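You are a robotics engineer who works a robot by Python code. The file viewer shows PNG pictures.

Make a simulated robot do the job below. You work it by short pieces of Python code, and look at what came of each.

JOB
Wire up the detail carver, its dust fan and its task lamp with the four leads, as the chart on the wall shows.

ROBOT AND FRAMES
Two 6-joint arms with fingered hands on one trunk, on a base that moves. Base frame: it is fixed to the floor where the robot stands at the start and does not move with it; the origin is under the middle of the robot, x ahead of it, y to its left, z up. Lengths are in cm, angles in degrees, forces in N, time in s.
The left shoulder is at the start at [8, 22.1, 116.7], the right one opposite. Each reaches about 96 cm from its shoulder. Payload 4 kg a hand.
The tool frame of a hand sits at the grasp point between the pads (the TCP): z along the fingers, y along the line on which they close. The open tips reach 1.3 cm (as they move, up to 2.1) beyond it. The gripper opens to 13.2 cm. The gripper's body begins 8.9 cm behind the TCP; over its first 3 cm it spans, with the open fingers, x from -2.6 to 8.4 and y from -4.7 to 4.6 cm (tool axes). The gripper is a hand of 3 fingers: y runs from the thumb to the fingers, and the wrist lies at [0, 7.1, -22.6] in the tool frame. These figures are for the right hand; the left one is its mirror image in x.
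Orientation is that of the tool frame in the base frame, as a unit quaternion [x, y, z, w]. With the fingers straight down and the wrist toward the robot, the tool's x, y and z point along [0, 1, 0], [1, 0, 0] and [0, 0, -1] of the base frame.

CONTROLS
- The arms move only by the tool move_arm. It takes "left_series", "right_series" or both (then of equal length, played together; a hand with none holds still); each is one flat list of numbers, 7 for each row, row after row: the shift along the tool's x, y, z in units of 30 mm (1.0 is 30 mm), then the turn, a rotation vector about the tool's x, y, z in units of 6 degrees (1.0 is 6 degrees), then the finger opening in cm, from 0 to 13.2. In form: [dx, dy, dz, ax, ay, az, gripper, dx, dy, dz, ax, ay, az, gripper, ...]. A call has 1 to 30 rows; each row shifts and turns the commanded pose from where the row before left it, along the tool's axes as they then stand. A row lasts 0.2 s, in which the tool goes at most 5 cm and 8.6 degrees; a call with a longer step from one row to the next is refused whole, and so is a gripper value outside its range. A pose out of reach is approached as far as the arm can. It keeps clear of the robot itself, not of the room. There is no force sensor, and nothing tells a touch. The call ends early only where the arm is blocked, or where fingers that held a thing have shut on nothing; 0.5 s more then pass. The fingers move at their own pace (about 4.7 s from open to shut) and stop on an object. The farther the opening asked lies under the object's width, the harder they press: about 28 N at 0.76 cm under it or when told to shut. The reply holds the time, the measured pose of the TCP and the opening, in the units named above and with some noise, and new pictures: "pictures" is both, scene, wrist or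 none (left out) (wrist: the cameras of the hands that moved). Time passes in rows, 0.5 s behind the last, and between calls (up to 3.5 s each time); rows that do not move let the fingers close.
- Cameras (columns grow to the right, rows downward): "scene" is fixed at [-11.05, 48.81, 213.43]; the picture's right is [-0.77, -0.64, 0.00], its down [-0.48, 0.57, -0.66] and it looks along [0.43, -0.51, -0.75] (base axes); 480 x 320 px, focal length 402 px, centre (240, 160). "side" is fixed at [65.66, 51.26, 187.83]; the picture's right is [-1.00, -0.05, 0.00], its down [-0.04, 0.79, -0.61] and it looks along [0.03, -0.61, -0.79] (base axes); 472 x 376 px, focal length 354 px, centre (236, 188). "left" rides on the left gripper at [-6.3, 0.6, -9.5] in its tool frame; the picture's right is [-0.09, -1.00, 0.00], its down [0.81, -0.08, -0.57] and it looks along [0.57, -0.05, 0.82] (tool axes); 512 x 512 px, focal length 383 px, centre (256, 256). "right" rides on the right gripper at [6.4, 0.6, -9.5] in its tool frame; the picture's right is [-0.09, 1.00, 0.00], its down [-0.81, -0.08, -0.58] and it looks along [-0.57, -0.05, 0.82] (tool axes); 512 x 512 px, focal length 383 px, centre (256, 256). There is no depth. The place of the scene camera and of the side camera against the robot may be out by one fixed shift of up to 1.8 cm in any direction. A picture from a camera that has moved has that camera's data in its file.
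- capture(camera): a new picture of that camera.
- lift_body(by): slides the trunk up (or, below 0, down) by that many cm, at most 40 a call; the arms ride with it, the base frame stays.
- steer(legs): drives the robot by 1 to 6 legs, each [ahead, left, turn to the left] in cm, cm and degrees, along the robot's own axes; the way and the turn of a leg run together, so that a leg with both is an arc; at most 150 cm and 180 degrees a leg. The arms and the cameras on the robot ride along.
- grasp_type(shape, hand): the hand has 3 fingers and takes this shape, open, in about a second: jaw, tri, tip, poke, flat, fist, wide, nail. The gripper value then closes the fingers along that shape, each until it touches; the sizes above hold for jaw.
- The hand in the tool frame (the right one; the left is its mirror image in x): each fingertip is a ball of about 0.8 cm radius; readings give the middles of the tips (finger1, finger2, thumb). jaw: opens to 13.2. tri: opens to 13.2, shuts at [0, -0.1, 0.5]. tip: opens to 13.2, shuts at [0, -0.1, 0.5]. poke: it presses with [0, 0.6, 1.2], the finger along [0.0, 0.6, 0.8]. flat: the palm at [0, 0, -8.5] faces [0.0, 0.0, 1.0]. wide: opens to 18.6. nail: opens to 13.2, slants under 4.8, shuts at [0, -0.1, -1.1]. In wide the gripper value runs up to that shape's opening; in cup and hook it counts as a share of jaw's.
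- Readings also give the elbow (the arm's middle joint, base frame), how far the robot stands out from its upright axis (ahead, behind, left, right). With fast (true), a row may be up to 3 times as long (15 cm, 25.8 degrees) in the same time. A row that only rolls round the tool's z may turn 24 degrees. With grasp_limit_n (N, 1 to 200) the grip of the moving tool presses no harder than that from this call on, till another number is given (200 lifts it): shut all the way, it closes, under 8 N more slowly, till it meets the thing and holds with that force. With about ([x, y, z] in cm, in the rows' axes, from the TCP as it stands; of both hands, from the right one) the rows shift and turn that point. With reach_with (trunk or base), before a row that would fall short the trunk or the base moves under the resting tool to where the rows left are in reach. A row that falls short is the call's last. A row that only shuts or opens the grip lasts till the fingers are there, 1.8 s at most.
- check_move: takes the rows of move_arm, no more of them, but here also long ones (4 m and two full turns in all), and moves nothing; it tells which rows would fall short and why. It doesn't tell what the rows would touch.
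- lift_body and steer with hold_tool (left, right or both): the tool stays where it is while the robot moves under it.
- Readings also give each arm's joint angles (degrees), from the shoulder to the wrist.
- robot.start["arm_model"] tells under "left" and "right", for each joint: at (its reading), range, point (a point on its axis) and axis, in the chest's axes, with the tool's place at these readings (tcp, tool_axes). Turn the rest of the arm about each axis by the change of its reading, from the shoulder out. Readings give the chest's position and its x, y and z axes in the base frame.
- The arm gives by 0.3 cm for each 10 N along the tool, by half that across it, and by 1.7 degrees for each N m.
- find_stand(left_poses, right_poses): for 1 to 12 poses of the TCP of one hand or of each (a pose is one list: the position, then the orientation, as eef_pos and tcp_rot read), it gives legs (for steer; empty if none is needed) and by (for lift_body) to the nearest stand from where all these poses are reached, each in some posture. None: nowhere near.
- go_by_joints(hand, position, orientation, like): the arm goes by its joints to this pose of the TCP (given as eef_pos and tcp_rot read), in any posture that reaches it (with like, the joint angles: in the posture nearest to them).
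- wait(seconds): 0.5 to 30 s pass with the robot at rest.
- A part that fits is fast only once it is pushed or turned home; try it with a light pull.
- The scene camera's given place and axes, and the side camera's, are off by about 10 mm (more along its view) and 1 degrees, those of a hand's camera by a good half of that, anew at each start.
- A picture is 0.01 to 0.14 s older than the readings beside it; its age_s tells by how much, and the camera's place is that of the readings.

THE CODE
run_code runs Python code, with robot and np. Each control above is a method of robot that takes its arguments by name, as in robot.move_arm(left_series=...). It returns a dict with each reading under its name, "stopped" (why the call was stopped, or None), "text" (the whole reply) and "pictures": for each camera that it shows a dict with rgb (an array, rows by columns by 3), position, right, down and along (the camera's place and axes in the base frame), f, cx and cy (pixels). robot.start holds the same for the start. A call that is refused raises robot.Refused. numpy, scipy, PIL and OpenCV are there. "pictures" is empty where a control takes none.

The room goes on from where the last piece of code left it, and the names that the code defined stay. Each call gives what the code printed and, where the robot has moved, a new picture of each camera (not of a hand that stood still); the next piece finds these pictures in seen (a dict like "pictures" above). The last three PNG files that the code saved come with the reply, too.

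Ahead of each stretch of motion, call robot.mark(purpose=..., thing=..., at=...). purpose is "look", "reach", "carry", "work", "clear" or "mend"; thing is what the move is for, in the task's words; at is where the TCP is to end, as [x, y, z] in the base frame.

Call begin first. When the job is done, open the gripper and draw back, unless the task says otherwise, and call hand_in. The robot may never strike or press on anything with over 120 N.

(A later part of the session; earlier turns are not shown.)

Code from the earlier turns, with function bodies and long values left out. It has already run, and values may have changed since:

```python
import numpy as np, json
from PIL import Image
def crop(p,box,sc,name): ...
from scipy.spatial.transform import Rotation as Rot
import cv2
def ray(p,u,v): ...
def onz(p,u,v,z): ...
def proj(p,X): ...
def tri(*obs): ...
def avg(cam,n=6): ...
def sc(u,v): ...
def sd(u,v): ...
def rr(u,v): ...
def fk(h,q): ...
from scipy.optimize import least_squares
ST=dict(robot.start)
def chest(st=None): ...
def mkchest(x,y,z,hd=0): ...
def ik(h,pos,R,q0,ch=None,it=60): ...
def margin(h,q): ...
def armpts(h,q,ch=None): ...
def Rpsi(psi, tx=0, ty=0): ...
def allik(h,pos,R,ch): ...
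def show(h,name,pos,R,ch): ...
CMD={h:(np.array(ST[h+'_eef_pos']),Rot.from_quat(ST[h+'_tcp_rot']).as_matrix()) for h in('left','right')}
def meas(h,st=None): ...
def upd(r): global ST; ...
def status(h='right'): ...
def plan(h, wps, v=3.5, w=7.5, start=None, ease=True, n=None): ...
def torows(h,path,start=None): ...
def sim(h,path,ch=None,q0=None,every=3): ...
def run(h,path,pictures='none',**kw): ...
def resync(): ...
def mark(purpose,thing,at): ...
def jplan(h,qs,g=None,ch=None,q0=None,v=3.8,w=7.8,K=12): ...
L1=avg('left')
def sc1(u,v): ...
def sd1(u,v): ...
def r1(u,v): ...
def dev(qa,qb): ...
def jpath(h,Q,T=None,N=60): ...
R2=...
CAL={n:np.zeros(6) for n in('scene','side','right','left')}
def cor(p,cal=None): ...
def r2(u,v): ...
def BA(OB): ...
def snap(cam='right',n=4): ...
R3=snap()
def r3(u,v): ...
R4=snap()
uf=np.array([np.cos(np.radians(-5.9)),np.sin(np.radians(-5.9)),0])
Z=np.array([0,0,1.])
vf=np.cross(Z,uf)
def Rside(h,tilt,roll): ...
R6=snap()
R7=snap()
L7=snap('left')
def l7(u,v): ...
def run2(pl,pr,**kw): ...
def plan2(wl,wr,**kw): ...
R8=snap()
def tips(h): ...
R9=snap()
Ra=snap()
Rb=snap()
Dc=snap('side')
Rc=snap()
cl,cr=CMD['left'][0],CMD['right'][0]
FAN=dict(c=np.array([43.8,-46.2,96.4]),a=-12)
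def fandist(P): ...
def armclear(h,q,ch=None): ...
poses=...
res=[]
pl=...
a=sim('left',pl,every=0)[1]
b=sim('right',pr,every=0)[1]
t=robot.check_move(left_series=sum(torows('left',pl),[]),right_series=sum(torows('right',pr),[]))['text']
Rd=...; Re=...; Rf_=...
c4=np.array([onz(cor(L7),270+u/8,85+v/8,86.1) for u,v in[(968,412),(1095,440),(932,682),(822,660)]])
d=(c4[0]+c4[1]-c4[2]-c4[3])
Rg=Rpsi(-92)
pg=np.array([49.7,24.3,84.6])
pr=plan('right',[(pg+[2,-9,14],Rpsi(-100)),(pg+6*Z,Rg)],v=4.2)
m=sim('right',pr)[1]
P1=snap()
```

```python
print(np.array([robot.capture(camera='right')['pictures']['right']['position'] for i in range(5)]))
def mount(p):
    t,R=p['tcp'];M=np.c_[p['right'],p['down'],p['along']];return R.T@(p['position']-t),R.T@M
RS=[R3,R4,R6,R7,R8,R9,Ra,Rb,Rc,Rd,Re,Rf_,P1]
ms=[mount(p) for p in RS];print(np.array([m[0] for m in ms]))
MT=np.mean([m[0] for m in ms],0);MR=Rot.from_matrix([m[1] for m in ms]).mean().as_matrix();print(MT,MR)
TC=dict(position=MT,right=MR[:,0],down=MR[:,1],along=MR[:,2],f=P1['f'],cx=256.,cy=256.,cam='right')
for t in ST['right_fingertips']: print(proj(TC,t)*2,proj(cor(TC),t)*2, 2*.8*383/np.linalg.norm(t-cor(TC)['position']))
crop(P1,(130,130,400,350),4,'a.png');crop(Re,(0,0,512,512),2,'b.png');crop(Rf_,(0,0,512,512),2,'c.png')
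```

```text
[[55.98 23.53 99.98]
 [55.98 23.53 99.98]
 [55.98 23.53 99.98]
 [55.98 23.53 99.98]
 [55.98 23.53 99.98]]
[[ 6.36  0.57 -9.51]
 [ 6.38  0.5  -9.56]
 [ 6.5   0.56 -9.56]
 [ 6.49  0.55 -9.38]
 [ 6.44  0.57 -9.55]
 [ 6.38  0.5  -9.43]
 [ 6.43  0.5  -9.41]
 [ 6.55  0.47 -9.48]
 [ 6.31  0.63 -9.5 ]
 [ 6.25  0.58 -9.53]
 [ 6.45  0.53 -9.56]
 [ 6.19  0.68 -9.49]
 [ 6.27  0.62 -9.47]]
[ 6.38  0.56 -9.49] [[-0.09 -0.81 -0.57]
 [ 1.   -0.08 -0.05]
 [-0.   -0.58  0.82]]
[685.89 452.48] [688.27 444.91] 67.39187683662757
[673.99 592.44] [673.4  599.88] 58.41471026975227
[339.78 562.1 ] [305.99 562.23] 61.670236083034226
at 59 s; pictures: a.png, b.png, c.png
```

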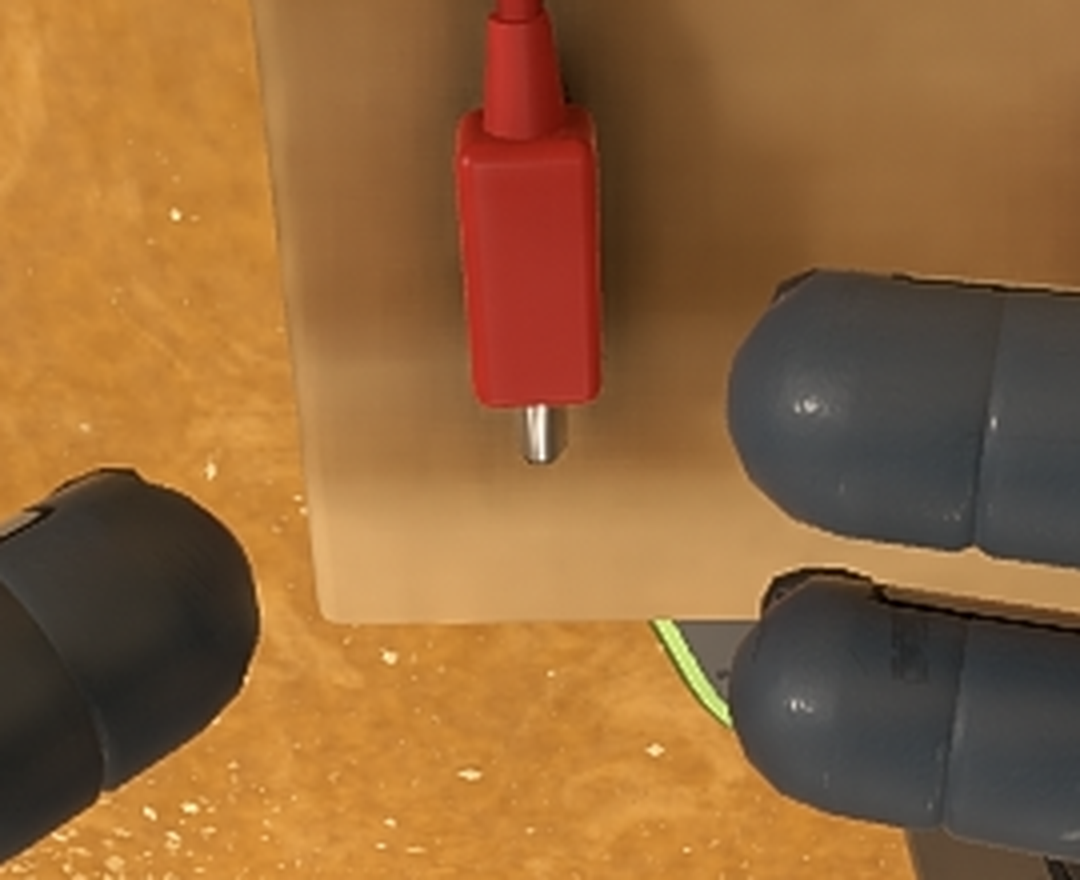

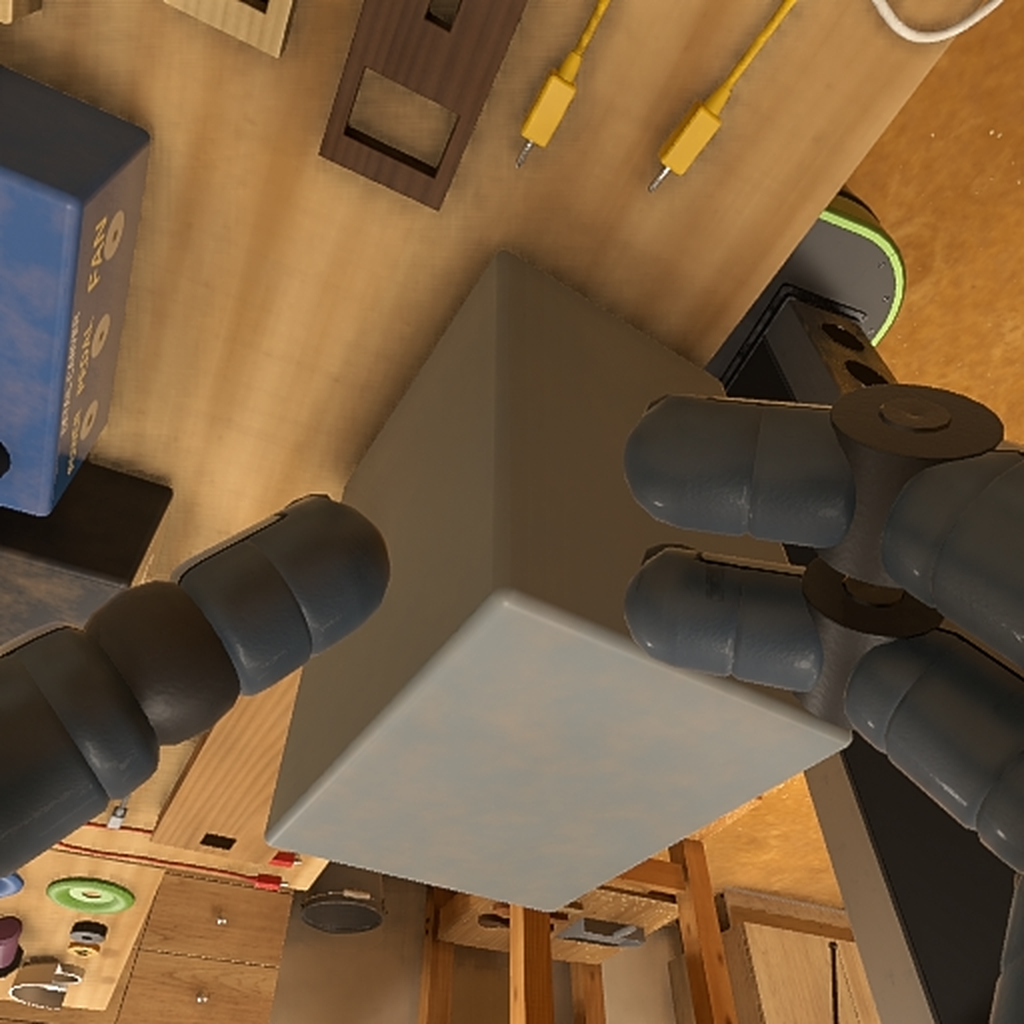

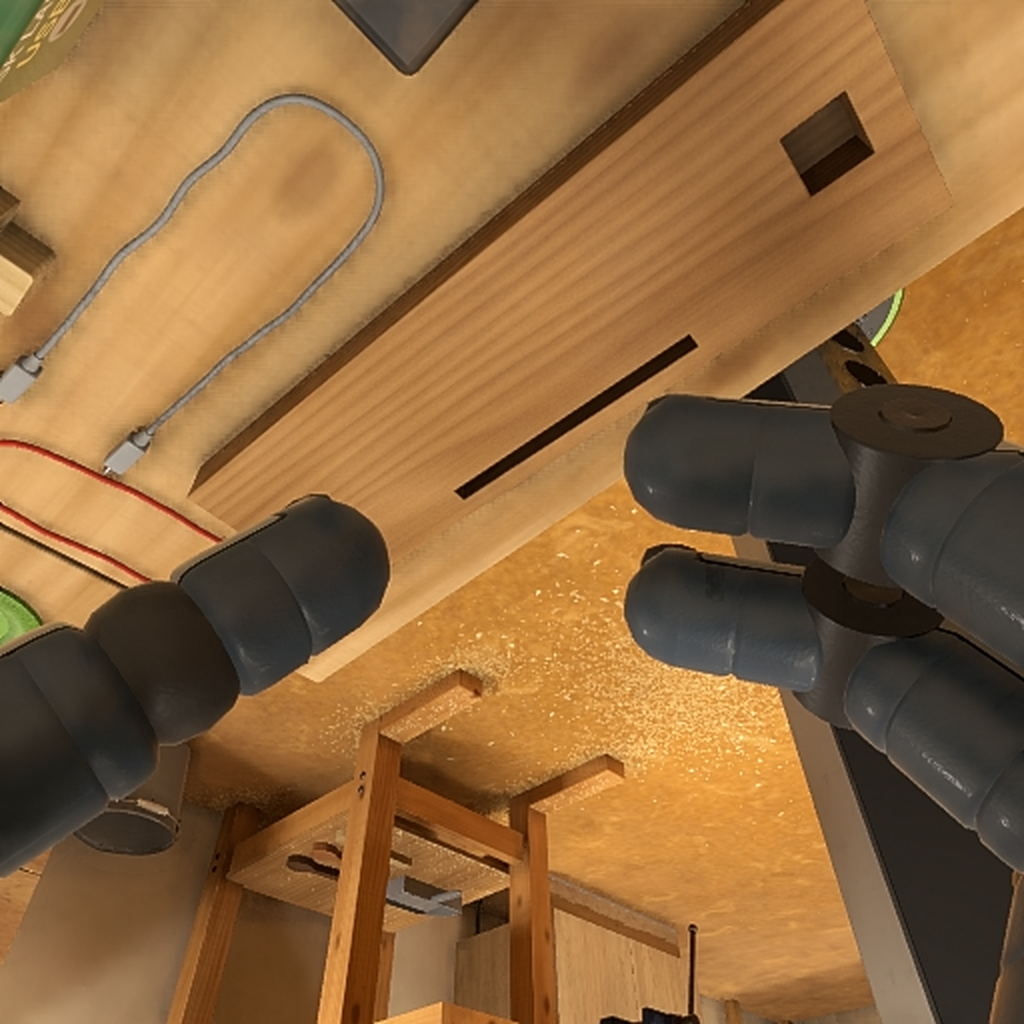

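```python
def H(p,u,v,ref=False):
    u,v=u/2,v/2
    if ref:
        g=cv2.cvtColor(p['rgb'],cv2.COLOR_RGB2GRAY).astype(np.float32)
        c=cv2.cornerSubPix(g,np.float32([[[u-.5,v-.5]]]),(2,2),(-1,-1),(3,30,.01))[0,0]+.5
        if np.hypot(c[0]-u,c[1]-v)<1.2: u,v=c
    return (p,float(u),float(v))
O2={'y2tip':[(R7,395+155/9,120+680/9),H(Rd,520,213),H(Re,519,165)],'y1tip':[(R7,395+722/9,120+500/9),H(Rd,670,240),H(Re,651,190)],
'y2boot':[(R7,395+245/9,120+252/9),H(Rd,585,93),H(Re,576,57)],'y1boot':[(R7,395+902/9,120+45/9),H(Rd,753,131),H(Re,722,92)],
'dk1':[H(R7,672,460,1),H(Rd,295,203,1),H(Re,319,154,1)],'dk2':[H(R7,773,456,1),H(Rd,430,263,1),H(Re,439,210,1)],
'sl1':[H(Rf_,690,335,1),H(R2,822,671,1),H(R6,738,682,1)],'sl2':[H(Rf_,698,346,1),H(R2,834,673,1),H(R6,750,682,1)],
'sl3':[H(Rf_,454,491,1),H(R2,786,809,1),H(R6,705,828,1),H(L7,55,258,1)],'sl4':[H(Rf_,463,499,1),H(R2,796,810,1),H(R6,716,828,1),H(L7,52,232,1)],
'b1':[H(Rf_,189,494,1),H(R2,654,868),H(L7,386,522)],'g2':[H(Rf_,125,454),r2(617,846),(R6,264,450),l7(417,530),H(Rd,96,873),H(Re,116,818)],
'r2tip':[(P1,130+541/4,130+456/4),(L7,270+1073/8,85+305/8),H(R2,826,937)],'r2boot':[(P1,130+519/4,130+22/4),(L7,270+810/8,85+728/8)],
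'r1boot':[H(P1,906,248),(L7,270+120/8,85+580/8)],'green':[r2(623,959),(L1,162,305),l7(815,601),H(Re,90,894),H(Rd,72,944)],
'bc':[H(P1,420,572),H(Rf_,318,683),r2(858,950),l7(929,177)]}
TIPS=[([1.2,2.28,-1.05],(345,231.5)),([-1.2,2.27,-1.04],(340,305)),([0,-2.41,-1.25],(162.5,283)),([1.2,3.28,-.93],(388,226)),([-1.2,3.36,-.9],(378,300)),([0,-3.39,-1.08],(126,282))]
def BA2(OB):
    names=['right','left'];keys=list(OB)
    X0=np.array([tri(*[(cor(p),u,v) for p,u,v in OB[k]])[0] for k in keys])
    def f(x):
        cal={n:x[6*i:6*i+6] for i,n in enumerate(names)};X=x[12:].reshape(-1,3);r=[cal[n]/[.4,.4,.5,.5,.5,.5] for n in names];cc={}
        for k,P in zip(keys,X):
            for p,u,v in OB[k]:
                if id(p) not in cc: cc[id(p)]=cor(p,cal)
                r.append((proj(cc[id(p)],P)-[u,v])/.6)
        t=cor(TC,cal)
        for P,uv in TIPS: r.append((proj(t,P)-uv)/2.5)
        return np.concatenate(r)
    s=least_squares(f,np.r_[np.concatenate([CAL[n] for n in names]),X0.ravel()],loss='soft_l1')
    for i,n in enumerate(names): CAL[n]=s.x[6*i:6*i+6]
    print(CAL['right'],CAL['left'],np.sqrt(np.mean(s.fun**2)),'sd',np.sqrt(np.diag(np.linalg.inv(s.jac.T@s.jac)))[:12],'tips',s.fun[-2*len(TIPS):]);return dict(zip(keys,s.x[12:].reshape(-1,3)))
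W2=BA2(O2)
for k,v in W2.items(): print(k,v,[np.round(np.linalg.norm(proj(cor(p),v)-[u,w]),1) for p,u,w in O2[k]])
```

```text
[ 0.05 -0.07  0.72  0.33  0.16 -0.5 ] [-0.12  0.02 -0.04 -0.23 -0.43 -0.61] 0.9837345028054167 sd [0.03 0.04 0.08 0.08 0.08 0.07 0.24 0.17 0.11 0.34 0.42 0.24] tips [ 0.19 -0.93  0.29 -0.19 -0.88  1.35 -0.46 -0.96  0.74 -0.54 -0.5   1.05]
y2tip [ 49.66 -61.75  86.01] [np.float64(0.4), np.float64(0.3), np.float64(0.5)]
y1tip [ 43.47 -62.81  86.01] [np.float64(0.7), np.float64(0.7), np.float64(0.3)]
y2boot [ 48.91 -66.64  85.87] [np.float64(0.5), np.float64(0.4), np.float64(0.0)]
y1boot [ 42.43 -67.63  85.95] [np.float64(1.5), np.float64(0.3), np.float64(0.9)]
dk1 [ 58.08 -59.8   87.67] [np.float64(2.6), np.float64(0.5), np.float64(0.9)]
dk2 [ 52.54 -58.81  86.85] [np.float64(0.2), np.float64(0.4), np.float64(0.4)]
sl1 [ 47.3  -15.41  88.28] [np.float64(0.5), np.float64(0.1), np.float64(0.6)]
sl2 [ 46.52 -15.28  88.34] [np.float64(0.1), np.float64(0.5), np.float64(0.7)]
sl3 [50.    0.51 88.23] [np.float64(0.3), np.float64(0.5), np.float64(0.6), np.float64(0.1)]
sl4 [49.13  0.65 88.21] [np.float64(0.3), np.float64(0.4), np.float64(0.9), np.float64(0.2)]
b1 [61.75 11.22 88.24] [np.float64(3.1), np.float64(0.3), np.float64(0.6)]
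g2 [65.83 12.68 85.69] [np.float64(0.5), np.float64(0.3), np.float64(0.2), np.float64(0.2), np.float64(0.8), np.float64(0.9)]
r2tip [46.67 24.28 85.52] [np.float64(0.1), np.float64(0.3), np.float64(0.3)]
r2boot [51.36 23.98 85.62] [np.float64(0.2), np.float64(0.4)]
r1boot [50.95 17.18 85.63] [np.float64(0.1), np.float64(0.3)]
green [68.4  35.78 85.26] [np.float64(0.5), np.float64(2.5), np.float64(0.7), np.float64(1.7), np.float64(0.2)]
bc [44.05 27.26 84.76] [np.float64(0.4), np.float64(0.4), np.float64(2.0), np.float64(0.7)]
at 59 s; pictures: none, as the robot has not moved
```

```python
from scipy.spatial import ConvexHull
from scipy.ndimage import map_coordinates,gaussian_filter
def tcp_of(p):
    M=np.c_[p['right'],p['down'],p['along']];R=Rot.from_matrix(M@MR.T).as_matrix();return p['position']-R@MT,R
def projn(p,X):
    d=X-p['position'];w=d@p['along'];return np.c_[p['cx']+p['f']*(d@p['right'])/w,p['cy']+p['f']*(d@p['down'])/w]
_k=np.arange(120)+.5;_sp=np.c_[np.cos(_k*2.39996)*np.sqrt(1-(1-_k/60)**2),np.sin(_k*2.39996)*np.sqrt(1-(1-_k/60)**2),1-_k/60]
def rbox(s0,s1,w,h,r): return np.concatenate([np.array([a,b,c])+r*_sp for a in(s0+r,s1-r) for b in(-w/2+r,w/2-r) for c in(-h/2+r,h/2-r)])
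def ring(s,r,n=32): t=np.arange(n)*2*np.pi/n;return np.c_[np.full(n,s),r*np.cos(t),r*np.sin(t)]
def model(L=2.8,w=1.2,h=1.2,pl=1.0,pr=.275,bl=1.0,b0=.36,b1=.25,r=.15,pw=None,ph=None,ch=.08):
    pin=rbox(L,L+pl,pw,ph,.02) if pw else np.r_[ring(L,pr),ring(L+pl-ch,pr),ring(L+pl,pr-ch)]
    return [rbox(0,L,w,h,r),np.r_[ring(0,b0),ring(-bl,b1)],pin]
def outline(c,parts,t,R,step=2.):
    hs=[];out=[]
    for P in parts:
        uv=projn(c,t+P@R.T);hs.append((P[ConvexHull(uv).vertices],uv[ConvexHull(uv).vertices]))
    for i,(P,uv) in enumerate(hs):
        P=np.r_[P,P[:1]];uv=np.r_[uv,uv[:1]];l=np.r_[0,np.cumsum(np.linalg.norm(np.diff(uv,axis=0),axis=1))]
        for s in np.arange(0,l[-1],step):
            j=np.searchsorted(l,s,'right')-1;a=(s-l[j])/(l[j+1]-l[j]);X=P[j]+(P[j+1]-P[j])*a;q=projn(c,(t+R@X)[None])[0];e=(uv[j+1]-uv[j])/(l[j+1]-l[j])
            if any(cv2.pointPolygonTest(np.float32(hs[k][1]),tuple(map(float,q)),True)>-1.5 for k in range(len(hs)) if k!=i): continue
            out.append((X,q,np.array([e[1],-e[0]]),i))
    return out
def edgefind(img,q,n,rng):
    s=np.arange(-rng-1,rng+1.01,.25);pt=q+s[:,None]*n-.5
    v=np.stack([map_coordinates(img[...,k],[pt[:,1],pt[:,0]],order=1,mode='nearest') for k in range(3)],1)
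    g=np.linalg.norm(v[8:]-v[:-8],axis=1);ss=s[4:-4];i=np.argmax(g*np.exp(-.5*(ss/(rng*1.2))**2))
    m=(np.abs(ss-ss[i])<1.3);w=np.maximum(g-.6*g[i],0)*m
    return (w@ss)/max(w.sum(),1e-9),g[i]
def fitplug(cs,parts,t,R,flat=False,sig=None,rngs=(6,4,2.5,2,2),skip=None):
    cs=cs if isinstance(cs,list) else [cs];t0=t=np.array(t,float);R0=R
    sig=np.array(sig or ([3,3,3,.01,.01,30] if flat else [3,3,3,10,10,30]),float)
    x=np.zeros(6);imgs=[gaussian_filter(c['rgb'].astype(float),(.5,.5,0)) for c in cs]
    def pose(x): return t0+R0@x[:3],R0@Rot.from_rotvec(np.radians(x[3:])).as_matrix()
    for rng in rngs:
        t,R=pose(x);D=[]
        for c,img in zip(cs,imgs):
            E=[]
            for X,q,n,i in outline(c,parts,t,R):
                if skip and skip(X,q,i): continue
                d,g=edgefind(img,q,n,rng)
                if g>14: E.append((X,q+d*n,n))
            D.append([np.array(a) for a in zip(*E)])
        def f(x):
            t,R=pose(x);return np.concatenate([((projn(c,t+X@R.T)-Q)*N).sum(1)/.5 for c,(X,Q,N) in zip(cs,D)]+[np.tile(x/sig/2,16)])
        s=least_squares(f,x,loss='cauchy');x=s.x
    print('fit n',len(s.fun)-96,'median px',round(np.median(np.abs(s.fun[:-96]))*.5,2))
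    return pose(x)
def overlay(c,parts,t,R,name,sc=6,half=80,extra=()):
    m=projn(c,(t+R@[1.6,0,0])[None])[0].round().astype(int);x0,y0=m-half
    im=np.array(Image.fromarray(c['rgb']).crop((x0,y0,x0+2*half,y0+2*half)).resize((2*half*sc,)*2,Image.LANCZOS))
    for X,q,n,i in outline(c,parts,t,R): cv2.circle(im,tuple(((q-[x0,y0])*sc).round().astype(int).tolist()),1,(0,255,0),-1)
    for X in extra: cv2.circle(im,tuple(((proj(c,X)-[x0,y0])*sc).round().astype(int).tolist()),1,(0,255,255),-1)
    Image.fromarray(im).save(name);return x0,y0
def Rz(a): return Rot.from_euler('z',a,degrees=True).as_matrix()
def ypr(R): return Rot.from_matrix(R).as_euler('ZYX',degrees=True)
for L,w,h in[(2.8,1.2,1.2),(2.7,1.2,1.2),(2.8,1.2,1.1),(2.8,1.15,1.15),(2.8,1.25,1.25),(2.6,1.1,1.1)]:
    MB=model(L,w,h);t,R=fitplug([cor(P1)],MB,[50.35,24.05,85.6],Rz(176.5),flat=True);print(L,w,h,t,ypr(R))
    t,R=fitplug([cor(L7)],MB,[50.35,24.05,85.6],Rz(176.5),flat=True);print('   L7',t,ypr(R))
MB=model();t,R=fitplug([cor(P1)],MB,[50.35,24.05,85.6],Rz(176.5),flat=True);overlay(cor(P1),MB,t,R,'a.png')
```

```text
fit n 109 median px 0.15
2.8 1.2 1.2 [50.76 23.99 86.66] [176.28   0.    -0.  ]
fit n 73 median px 0.15
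   L7 [50.17 23.98 85.71] [176.62  -0.     0.  ]
fit n 110 median px 0.15
2.7 1.2 1.2 [50.76 23.99 86.65] [176.25   0.    -0.  ]
fit n 72 median px 0.15
   L7 [49.96 23.87 85.94] [176.71   0.    -0.  ]
fit n 108 median px 0.15
2.8 1.2 1.1 [50.78 23.99 86.69] [176.23   0.    -0.  ]
fit n 72 median px 0.24
   L7 [49.85 23.76 86.16] [176.78  -0.     0.  ]
fit n 104 median px 0.17
2.8 1.15 1.15 [50.84 23.98 87.21] [176.25   0.     0.  ]
fit n 76 median px 0.2
   L7 [49.61 23.59 86.49] [176.67  -0.     0.  ]
fit n 117 median px 0.23
2.8 1.25 1.25 [50.58 24.01 86.1 ] [176.25   0.    -0.  ]
fit n 70 median px 0.18
   L7 [50.61 24.31 85.06] [176.55   0.    -0.  ]
fit n 101 median px 0.2
2.6 1.1 1.1 [50.94 23.97 87.71] [176.21   0.     0.  ]
fit n 73 median px 0.16
   L7 [48.73 23.03 87.62] [176.69  -0.     0.  ]
fit n 109 median px 0.15
at 59 s; pictures: a.png
```

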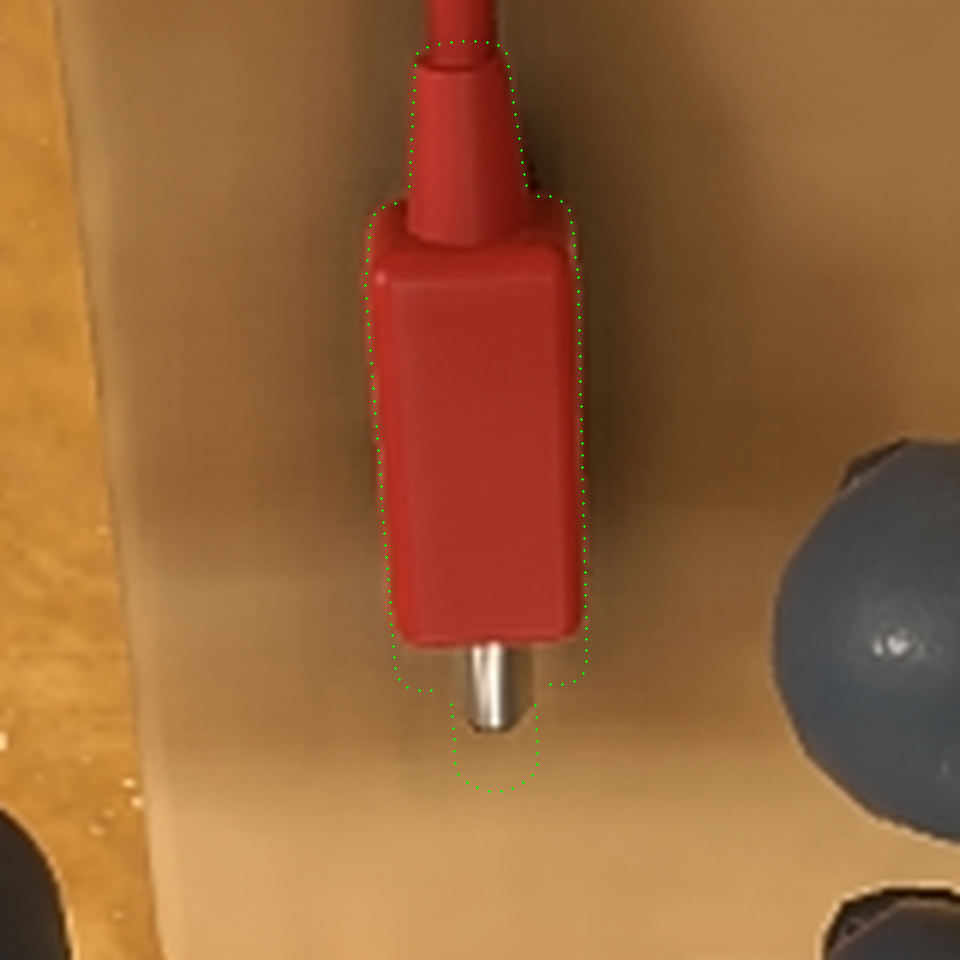

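```python
def score(cs,parts,t,R):
    r=[]
    for c in cs:
        img=gaussian_filter(c['rgb'].astype(float),(.5,.5,0))
        for X,q,n,i in outline(c,parts,t,R,1.5):
            d,g=edgefind(img,q,n,3);r.append(min(abs(d),1.5) if g>14 else 1.2)
    return np.mean(r)
cs=[cor(P1),cor(L7)]
import io,contextlib
def fitdims(cs,D,t,R,keys,flat=True,steps=(.1,.05,.025)):
    def ev(D,t,R):
        with contextlib.redirect_stdout(io.StringIO()): M=model(**D);t,R=fitplug(cs,M,t,R,flat=flat,rngs=(3,2))
        return score(cs,M,t,R),t,R
    b,t,R=ev(D,t,R)
    for st in steps:
        for k in keys:
            for sg in(1,-1):
                E=dict(D);E[k]=round(E[k]+sg*st*(.4 if k in('pr','b0','b1','r') else 1),3);s_,t_,R_=ev(E,t,R)
                if s_<b: b,t,R,D=s_,t_,R_,E;break
    print(D,b,t,ypr(R));return D,t,R
DB,t,R=fitdims(cs,dict(L=2.75,w=1.27,h=1.25,pl=.95,bl=1.,pr=.275,b0=.4,b1=.28,r=.15,ch=.1),np.array([50.35,24.05,85.6]),Rz(176.5),['L','w','h','pl','bl','pr','b0','b1','r'])
MB=model(**DB);overlay(cs[0],MB,t,R,'a.png');overlay(cs[1],MB,t,R,'b.png',sc=10,half=45)
print(tcp_of(P1)[0],CMD['right'][0])
```

```text
{'L': 2.675, 'w': 1.32, 'h': 1.1, 'pl': 0.775, 'bl': 1.0, 'pr': 0.305, 'b0': 0.42, 'b1': 0.28, 'r': 0.19, 'ch': 0.1} 0.3739400252889797 [50.25 24.04 85.58] [176.19   0.    -0.  ]
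[49.63 24.35 90.48] [49.7 24.3 90.6]
at 59 s; pictures: a.png, b.png
```

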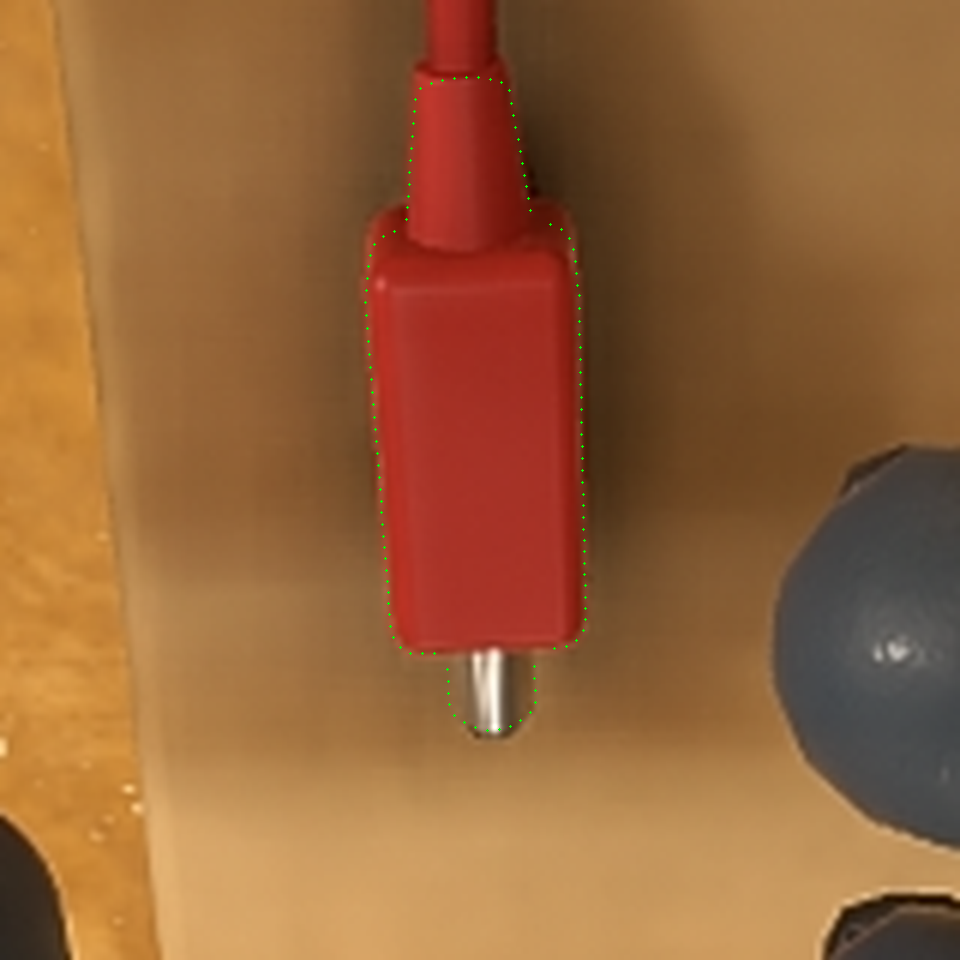

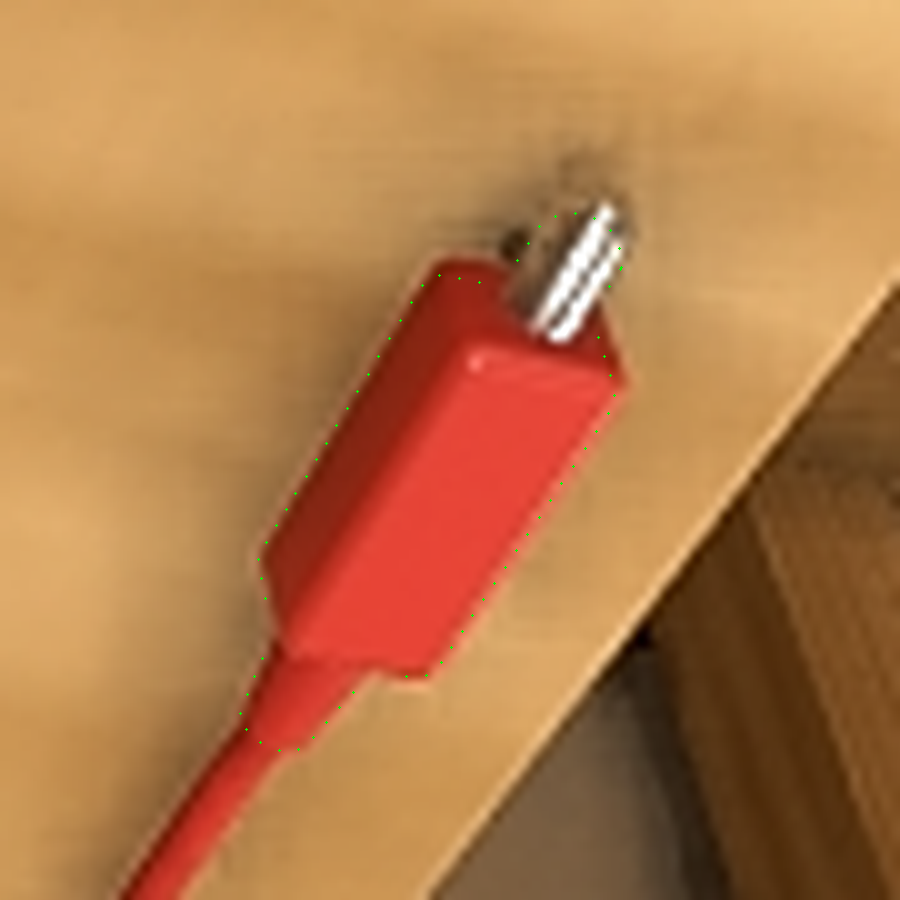

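```python
DB=dict(L=2.78,w=1.3,h=1.2,pl=.87,bl=1.,pr=.28,b0=.42,b1=.29,r=.15,ch=.1);MB=model(**DB)
def grasp_pose(t,phi,zb,s=.65,tilt=2,roll=-2,dz=0.):
    a=Rz(phi)[:,0];R=Rpsi(phi+90,roll,-tilt)
    low=min((R@x)[2] for x in([1.2,1.5,-1.05],[-1.2,1.5,-1.05],[0,-1.6,-1.22]))
    m=R@[0,-.05,-1.13];p=np.array(t)+s*a-m;p[2]=zb+.83+dz-low
    return p,R
pg,Rg=grasp_pose([50.33,24.04,85.6],176.2,85.0);print(pg,[Rg@x for x in([1.2,1.5,-1.05],[-1.2,1.5,-1.05],[0,-1.6,-1.22])])
mark('reach','red lead, first plug',pg)
run('right',plan('right',[(pg+2*Z,Rg),(pg,Rg,2.6)],v=1.3))
P2=snap();c=cor(P2);print(tcp_of(P2)[0])
t,R=fitplug([cor(P1),c],MB,[50.33,24.04,85.6],Rz(176.2),flat=True);print(t,ypr(R));overlay(c,MB,t,R,'a.png',sc=4,half=120)
```

```text
[49.64 24.   84.77] [array([ 1.14, -1.54,  1.06]), array([-1.26, -1.38,  1.14]), array([0.15, 1.64, 1.16])]
right t 60.7 pos [49.48 23.99 84.85] err [-0.16 -0.01  0.08] rot err [0.33 0.1  0.04] grip 2.61 q [-31.3, 9.0, 0.0, 73.9, 27.8, -54.1, 135.1] chest [8.12, 2.03, 152.11] base [7.83, 1.92, 20.1] 
  tips [[1.28, 2.03, -0.97], [-1.25, 2.12, -0.98], [0.02, -2.18, -1.23]]
[49.57 23.97 84.88]
fit n 292 median px 0.76
[50.36 23.99 85.54] [176.56  -0.     0.  ]
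at 61 s; pictures: scene, right, side, a.png
```

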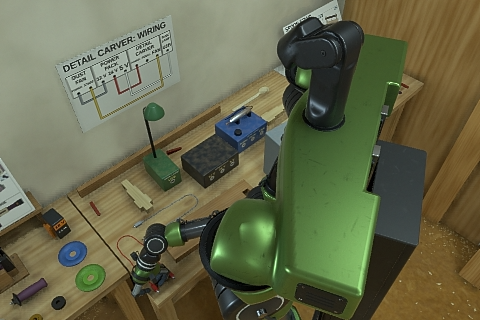

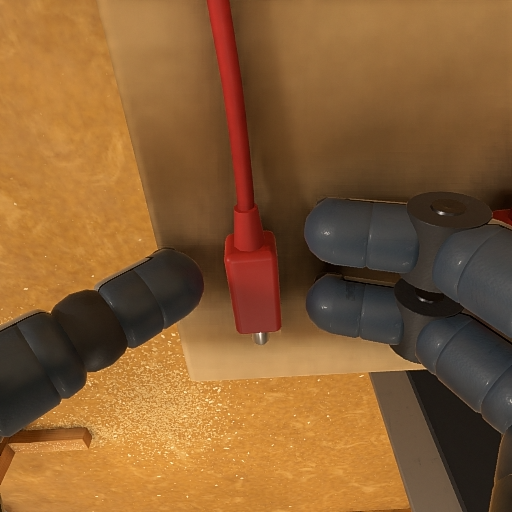

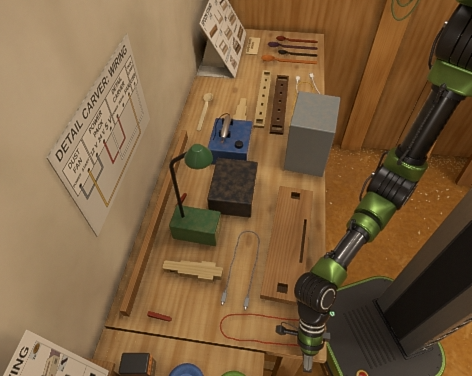

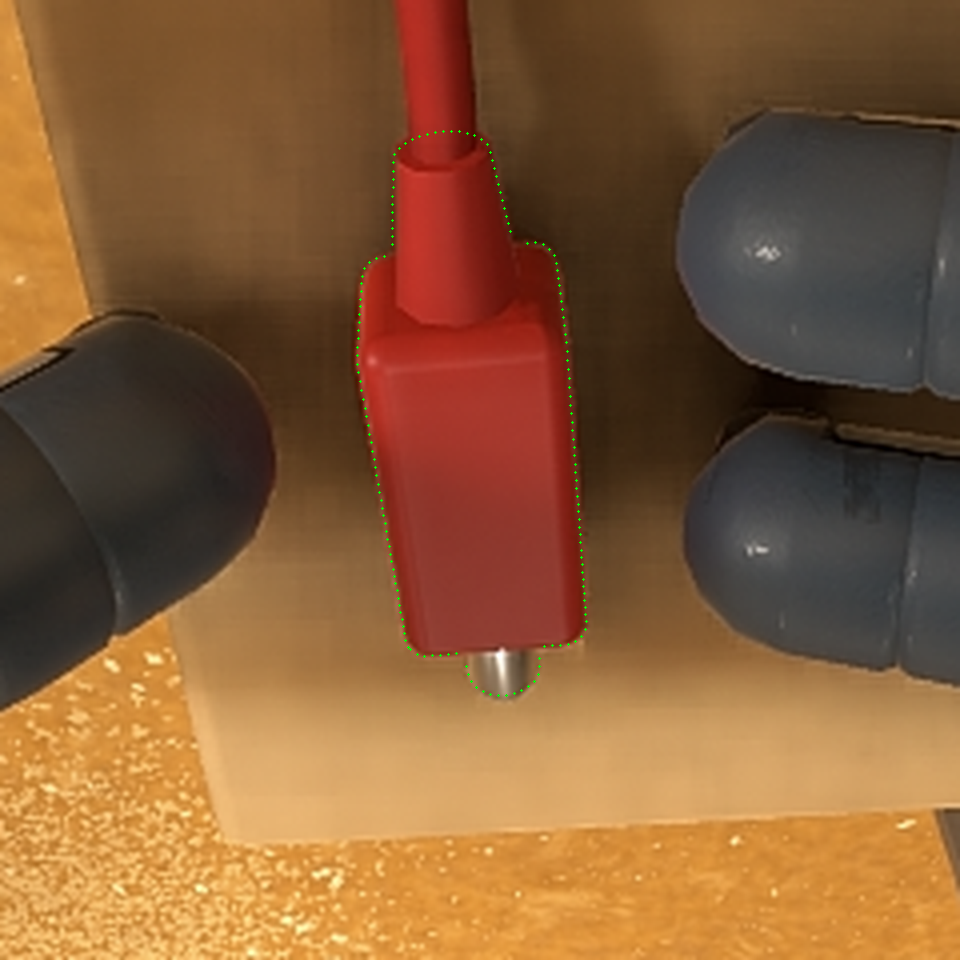

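```python
pg=pg+[.06,0,-.08]
run('right',[(pg,Rg,2.6),(pg,Rg,0),(pg,Rg,0),(pg,Rg,0)],grasp_limit_n=16)
P3=snap()
mark('carry','red lead, first plug to power pack 24 V',(62,-26,87.7))
run('right',[(pg+d*Z,Rg,0) for d in(.5,1.3,2.3,3.5)])
P4=snap()
def sbs(ps,box,sc,name):
    Image.fromarray(np.concatenate([p['rgb'][box[1]:box[3],box[0]:box[2]] for p in ps],1)).resize(((box[2]-box[0])*sc*len(ps),(box[3]-box[1])*sc),Image.LANCZOS).save(name)
sbs([P3,P4],(170,170,350,380),4,'a.png')
```

```text
right t 63.3 pos [49.7  24.08 84.84] err [0.   0.08 0.15] rot err [ 0.33 -0.01  0.27] grip 0.85 q [-31.1, 9.1, 0.0, 73.4, 28.0, -53.9, 134.7] chest [8.08, 2.03, 152.12] base [7.83, 1.92, 20.1] 
  tips [[1.21, 1.02, -1.07], [-1.22, 1.17, -1.09], [0.01, -1.2, -1.3]]
right t 64.7 pos [49.66 23.94 88.1 ] err [-0.04 -0.06 -0.09] rot err [0.22 0.11 0.05] grip 0.85 q [-31.1, 8.0, 0.0, 80.5, 26.2, -59.3, 137.9] chest [8.14, 2.04, 152.11] base [7.83, 1.92, 20.1] 
  tips [[1.21, 1.03, -1.19], [-1.22, 1.17, -1.09], [0.01, -1.2, -1.3]]
at 65 s; pictures: scene, right, side, a.png
```

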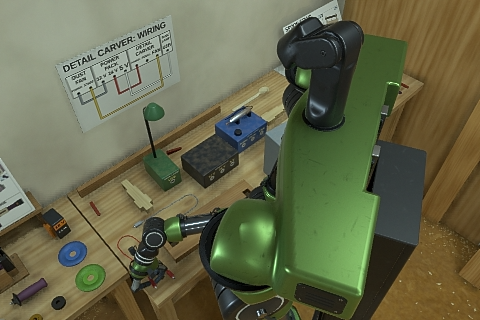

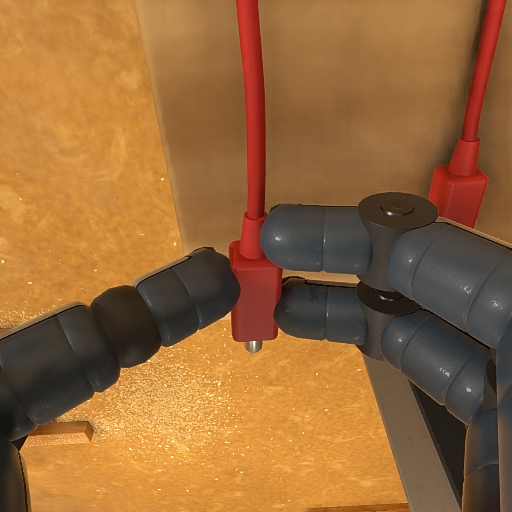

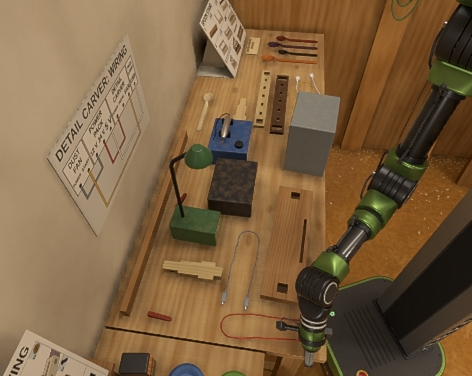

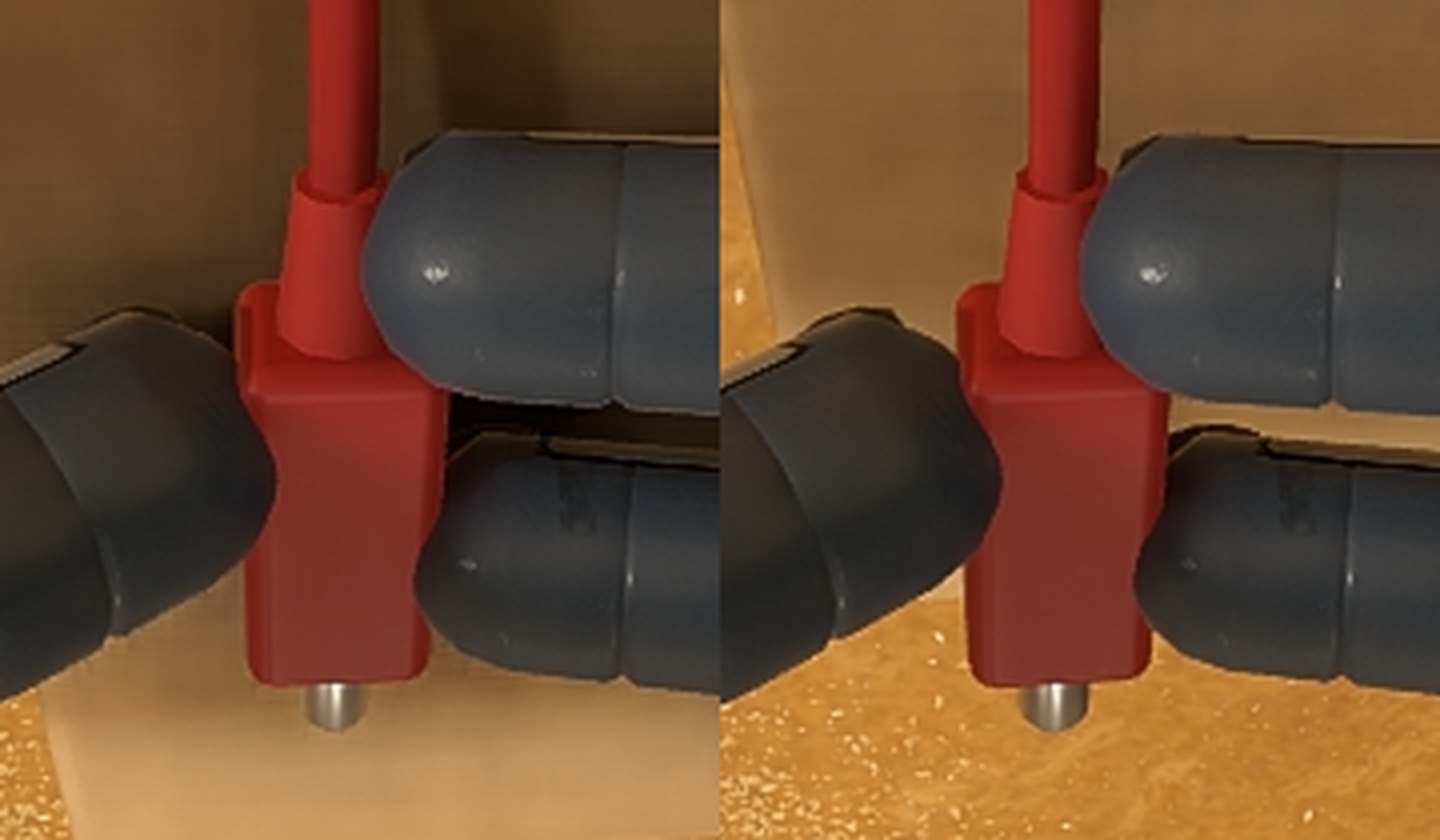

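```python
DB,t,R=fitdims([cor(P1),cor(P2)],dict(DB,L=2.73,bl=.95),np.array([50.33,24.0,85.55]),Rz(176.5),['L','w','h','pl','bl','pr','b0','b1','r'],steps=(.05,.025));MB=model(**DB)
t2,R2_=fitplug(cor(P2),MB,t,R,flat=True);print('P2 only',t2,ypr(R2_))
t2,R2_=fitplug(cor(P2),MB,t,R);print('P2 free',t2,ypr(R2_))
def incam(p): q=cor(TC);q['rgb']=p['rgb'];return q
def skipf(tp=None):
    c=cor(TC);U=[(proj(c,x),.88*383/np.linalg.norm(x-c['position'])+2) for x in (tp or ST['right_fingertips'])]
    return lambda X,q,i: any(np.linalg.norm(q-u)<r for u,r in U)
t3,R3_=fitplug(cor(P3),MB,t+[0,0,0],Rz(172.5),sig=[1,1,.03,.1,.1,20],rngs=(8,6,4,2.5,2),skip=skipf());print('P3 flat',t3,ypr(R3_))
p,Rt=tcp_of(P3);th,Rh=Rt.T@(t3-p),Rt.T@R3_
NOM=np.array([[-1,0,0],[0,1,0],[0,0,-1.]]).T
print('hand',th,ypr(NOM.T@Rh))
th2,Rh2=fitplug(incam(P4),MB,th,Rh,skip=skipf());print('hand free',th2,ypr(NOM.T@Rh2))
overlay(incam(P4),MB,th,Rh,'a.png');overlay(incam(P4),MB,th2,Rh2,'b.png')
```

```text
{'L': 2.805, 'w': 1.375, 'h': 1.15, 'pl': 0.82, 'bl': 0.975, 'pr': 0.27, 'b0': 0.44, 'b1': 0.3, 'r': 0.15, 'ch': 0.1} 0.7476033078614763 [50.12 24.02 85.13] [176.38  -0.     0.  ]
fit n 149 median px 0.34
P2 only [50.15 24.   85.2 ] [176.42  -0.     0.  ]
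fit n 135 median px 0.2
P2 free [50.17 24.   85.31] [176.19   5.16   0.43]
fit n 71 median px 0.34
P3 flat [49.75 23.9  85.15] [171.61  -0.02  -0.01]
hand [ 0.06 -0.   -0.33] [-4.66  1.86 -1.82]
fit n 75 median px 0.19
hand free [ 0.05  0.01 -0.16] [-5.29 -2.88 -5.82]
at 65 s; pictures: a.png, b.png
```

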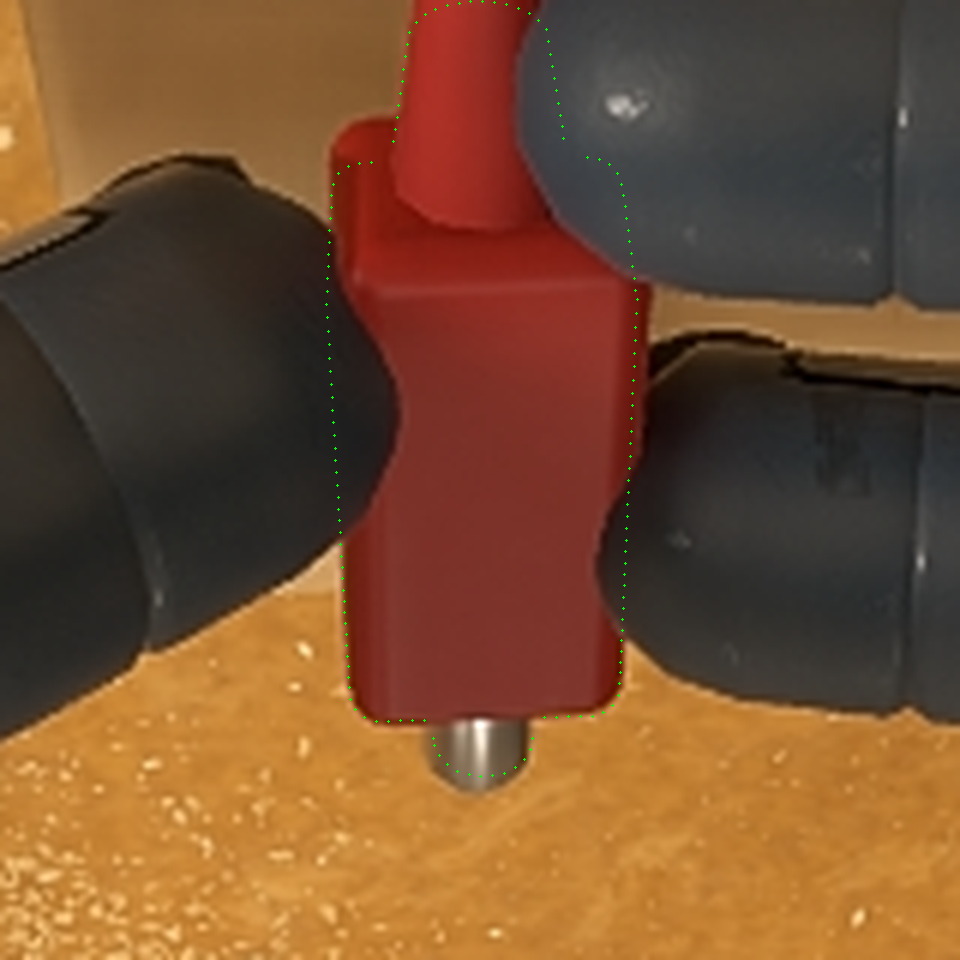

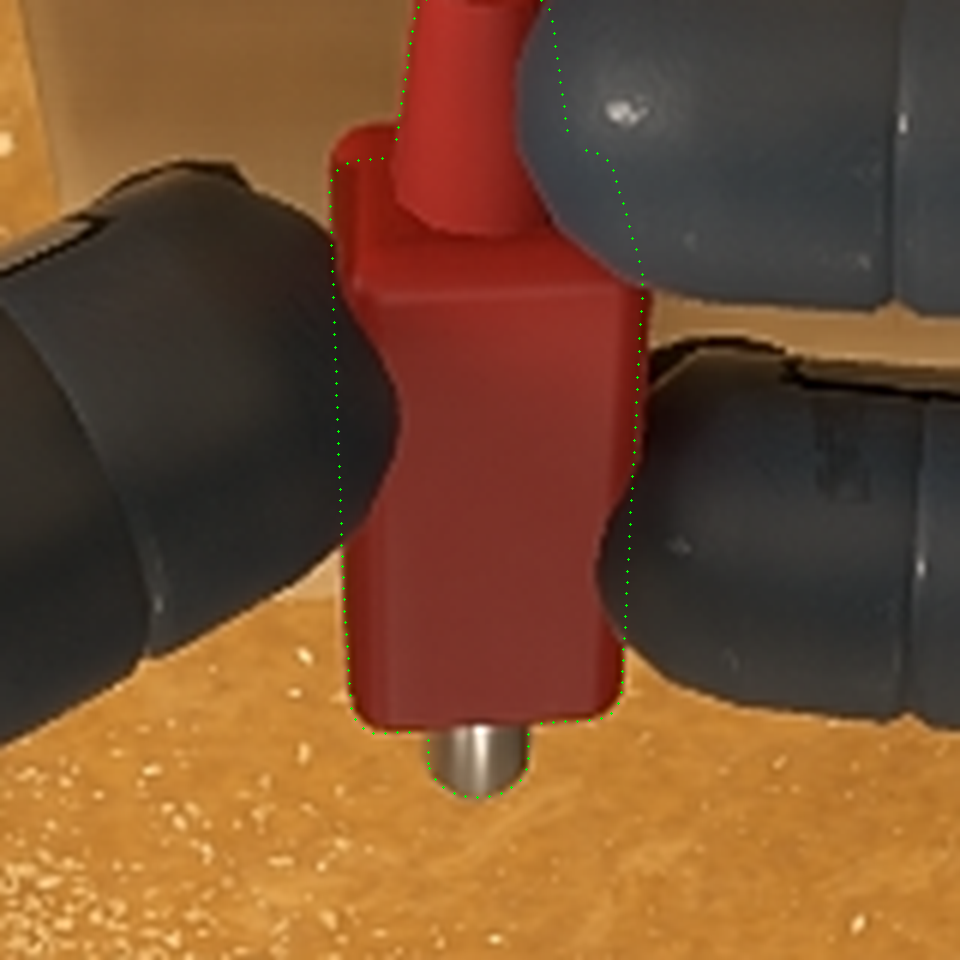

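```python
def score2(c,parts,t,R,skip=None):
    r=[];img=gaussian_filter(c['rgb'].astype(float),(.5,.5,0))
    for X,q,n,i in outline(c,parts,t,R,1.5):
        if skip and skip(X,q,i): continue
        d,g=edgefind(img,q,n,4);r.append(min(abs(d),2.5) if g>14 else 2.5)
    return np.mean(r)
def fitdims2(V,D,keys,steps=(.05,.05,.025)):
    def ev(D,V):
        M=model(**D);s=0;V2=[]
        for c,t,R,flat,sk in V:
            with contextlib.redirect_stdout(io.StringIO()): t,R=fitplug(c,M,t,R,flat=flat,rngs=(5,3,2),skip=sk)
            s+=score2(c,M,t,R,sk);V2.append((c,t,R,flat,sk))
        return s,V2
    b,V=ev(D,V);b,V=ev(D,V)
    for st in steps:
        for k in keys:
            for sg in(1,-1):
                E=dict(D);E[k]=round(E[k]+sg*st*(.4 if k in('pr','b0','b1','r') else 1),3);s_,V_=ev(E,V)
                if s_<b: b,V,D=s_,V_,E;break
    print(D,b);[print(v[1],ypr(v[2])) for v in V];return D,V
V=[(cor(p),np.array([50.33,24.0,85.6]),Rz(176.4),True,None) for p in(P1,P2,L7)]
DB,V=fitdims2(V,dict(L=2.65,w=1.31,h=1.3,pl=.97,bl=.97,pr=.28,b0=.43,b1=.29,r=.15,ch=.1),['L','h','pl','bl','pr','b0','b1','r']);MB=model(**DB)
overlay(*V[1][:1],MB,*V[1][1:3],'a.png',sc=5,half=90);overlay(V[2][0],MB,*V[2][1:3],'b.png',sc=9,half=45)
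t3,R3_=fitplug(cor(P3),MB,V[1][1]+[-.15,0,0],Rz(171.6),sig=[1,1,1,.1,.1,20],rngs=(8,6,4,2.5,2),skip=skipf());print('P3 flat',t3,ypr(R3_))
p,Rt=tcp_of(P3);th,Rh=Rt.T@(t3-p),Rt.T@R3_;print('hand',th,ypr(NOM.T@Rh))
th2,Rh2=fitplug(incam(P4),MB,th,Rh,skip=skipf());print('hand free',th2,ypr(NOM.T@Rh2));overlay(incam(P4),MB,th2,Rh2,'c.png',sc=5,half=95)
```

```text
{'L': 2.7, 'w': 1.31, 'h': 1.3, 'pl': 0.895, 'bl': 1.02, 'pr': 0.32, 'b0': 0.38, 'b1': 0.28, 'r': 0.2, 'ch': 0.1} 1.6612160689431663
[50.36 24.03 85.57] [176.22   0.    -0.  ]
[50.43 23.97 85.63] [176.55  -0.    -0.  ]
[51.09 24.61 84.45] [176.56   0.    -0.  ]
fit n 76 median px 0.44
P3 flat [50.04 23.87 85.45] [171.55   0.01  -0.01]
hand [ 0.33  0.02 -0.65] [-4.72  1.88 -1.82]
fit n 76 median px 0.19
hand free [ 0.66  0.08 -0.93] [-5.36  1.78 -3.65]
at 65 s; pictures: a.png, b.png, c.png
```

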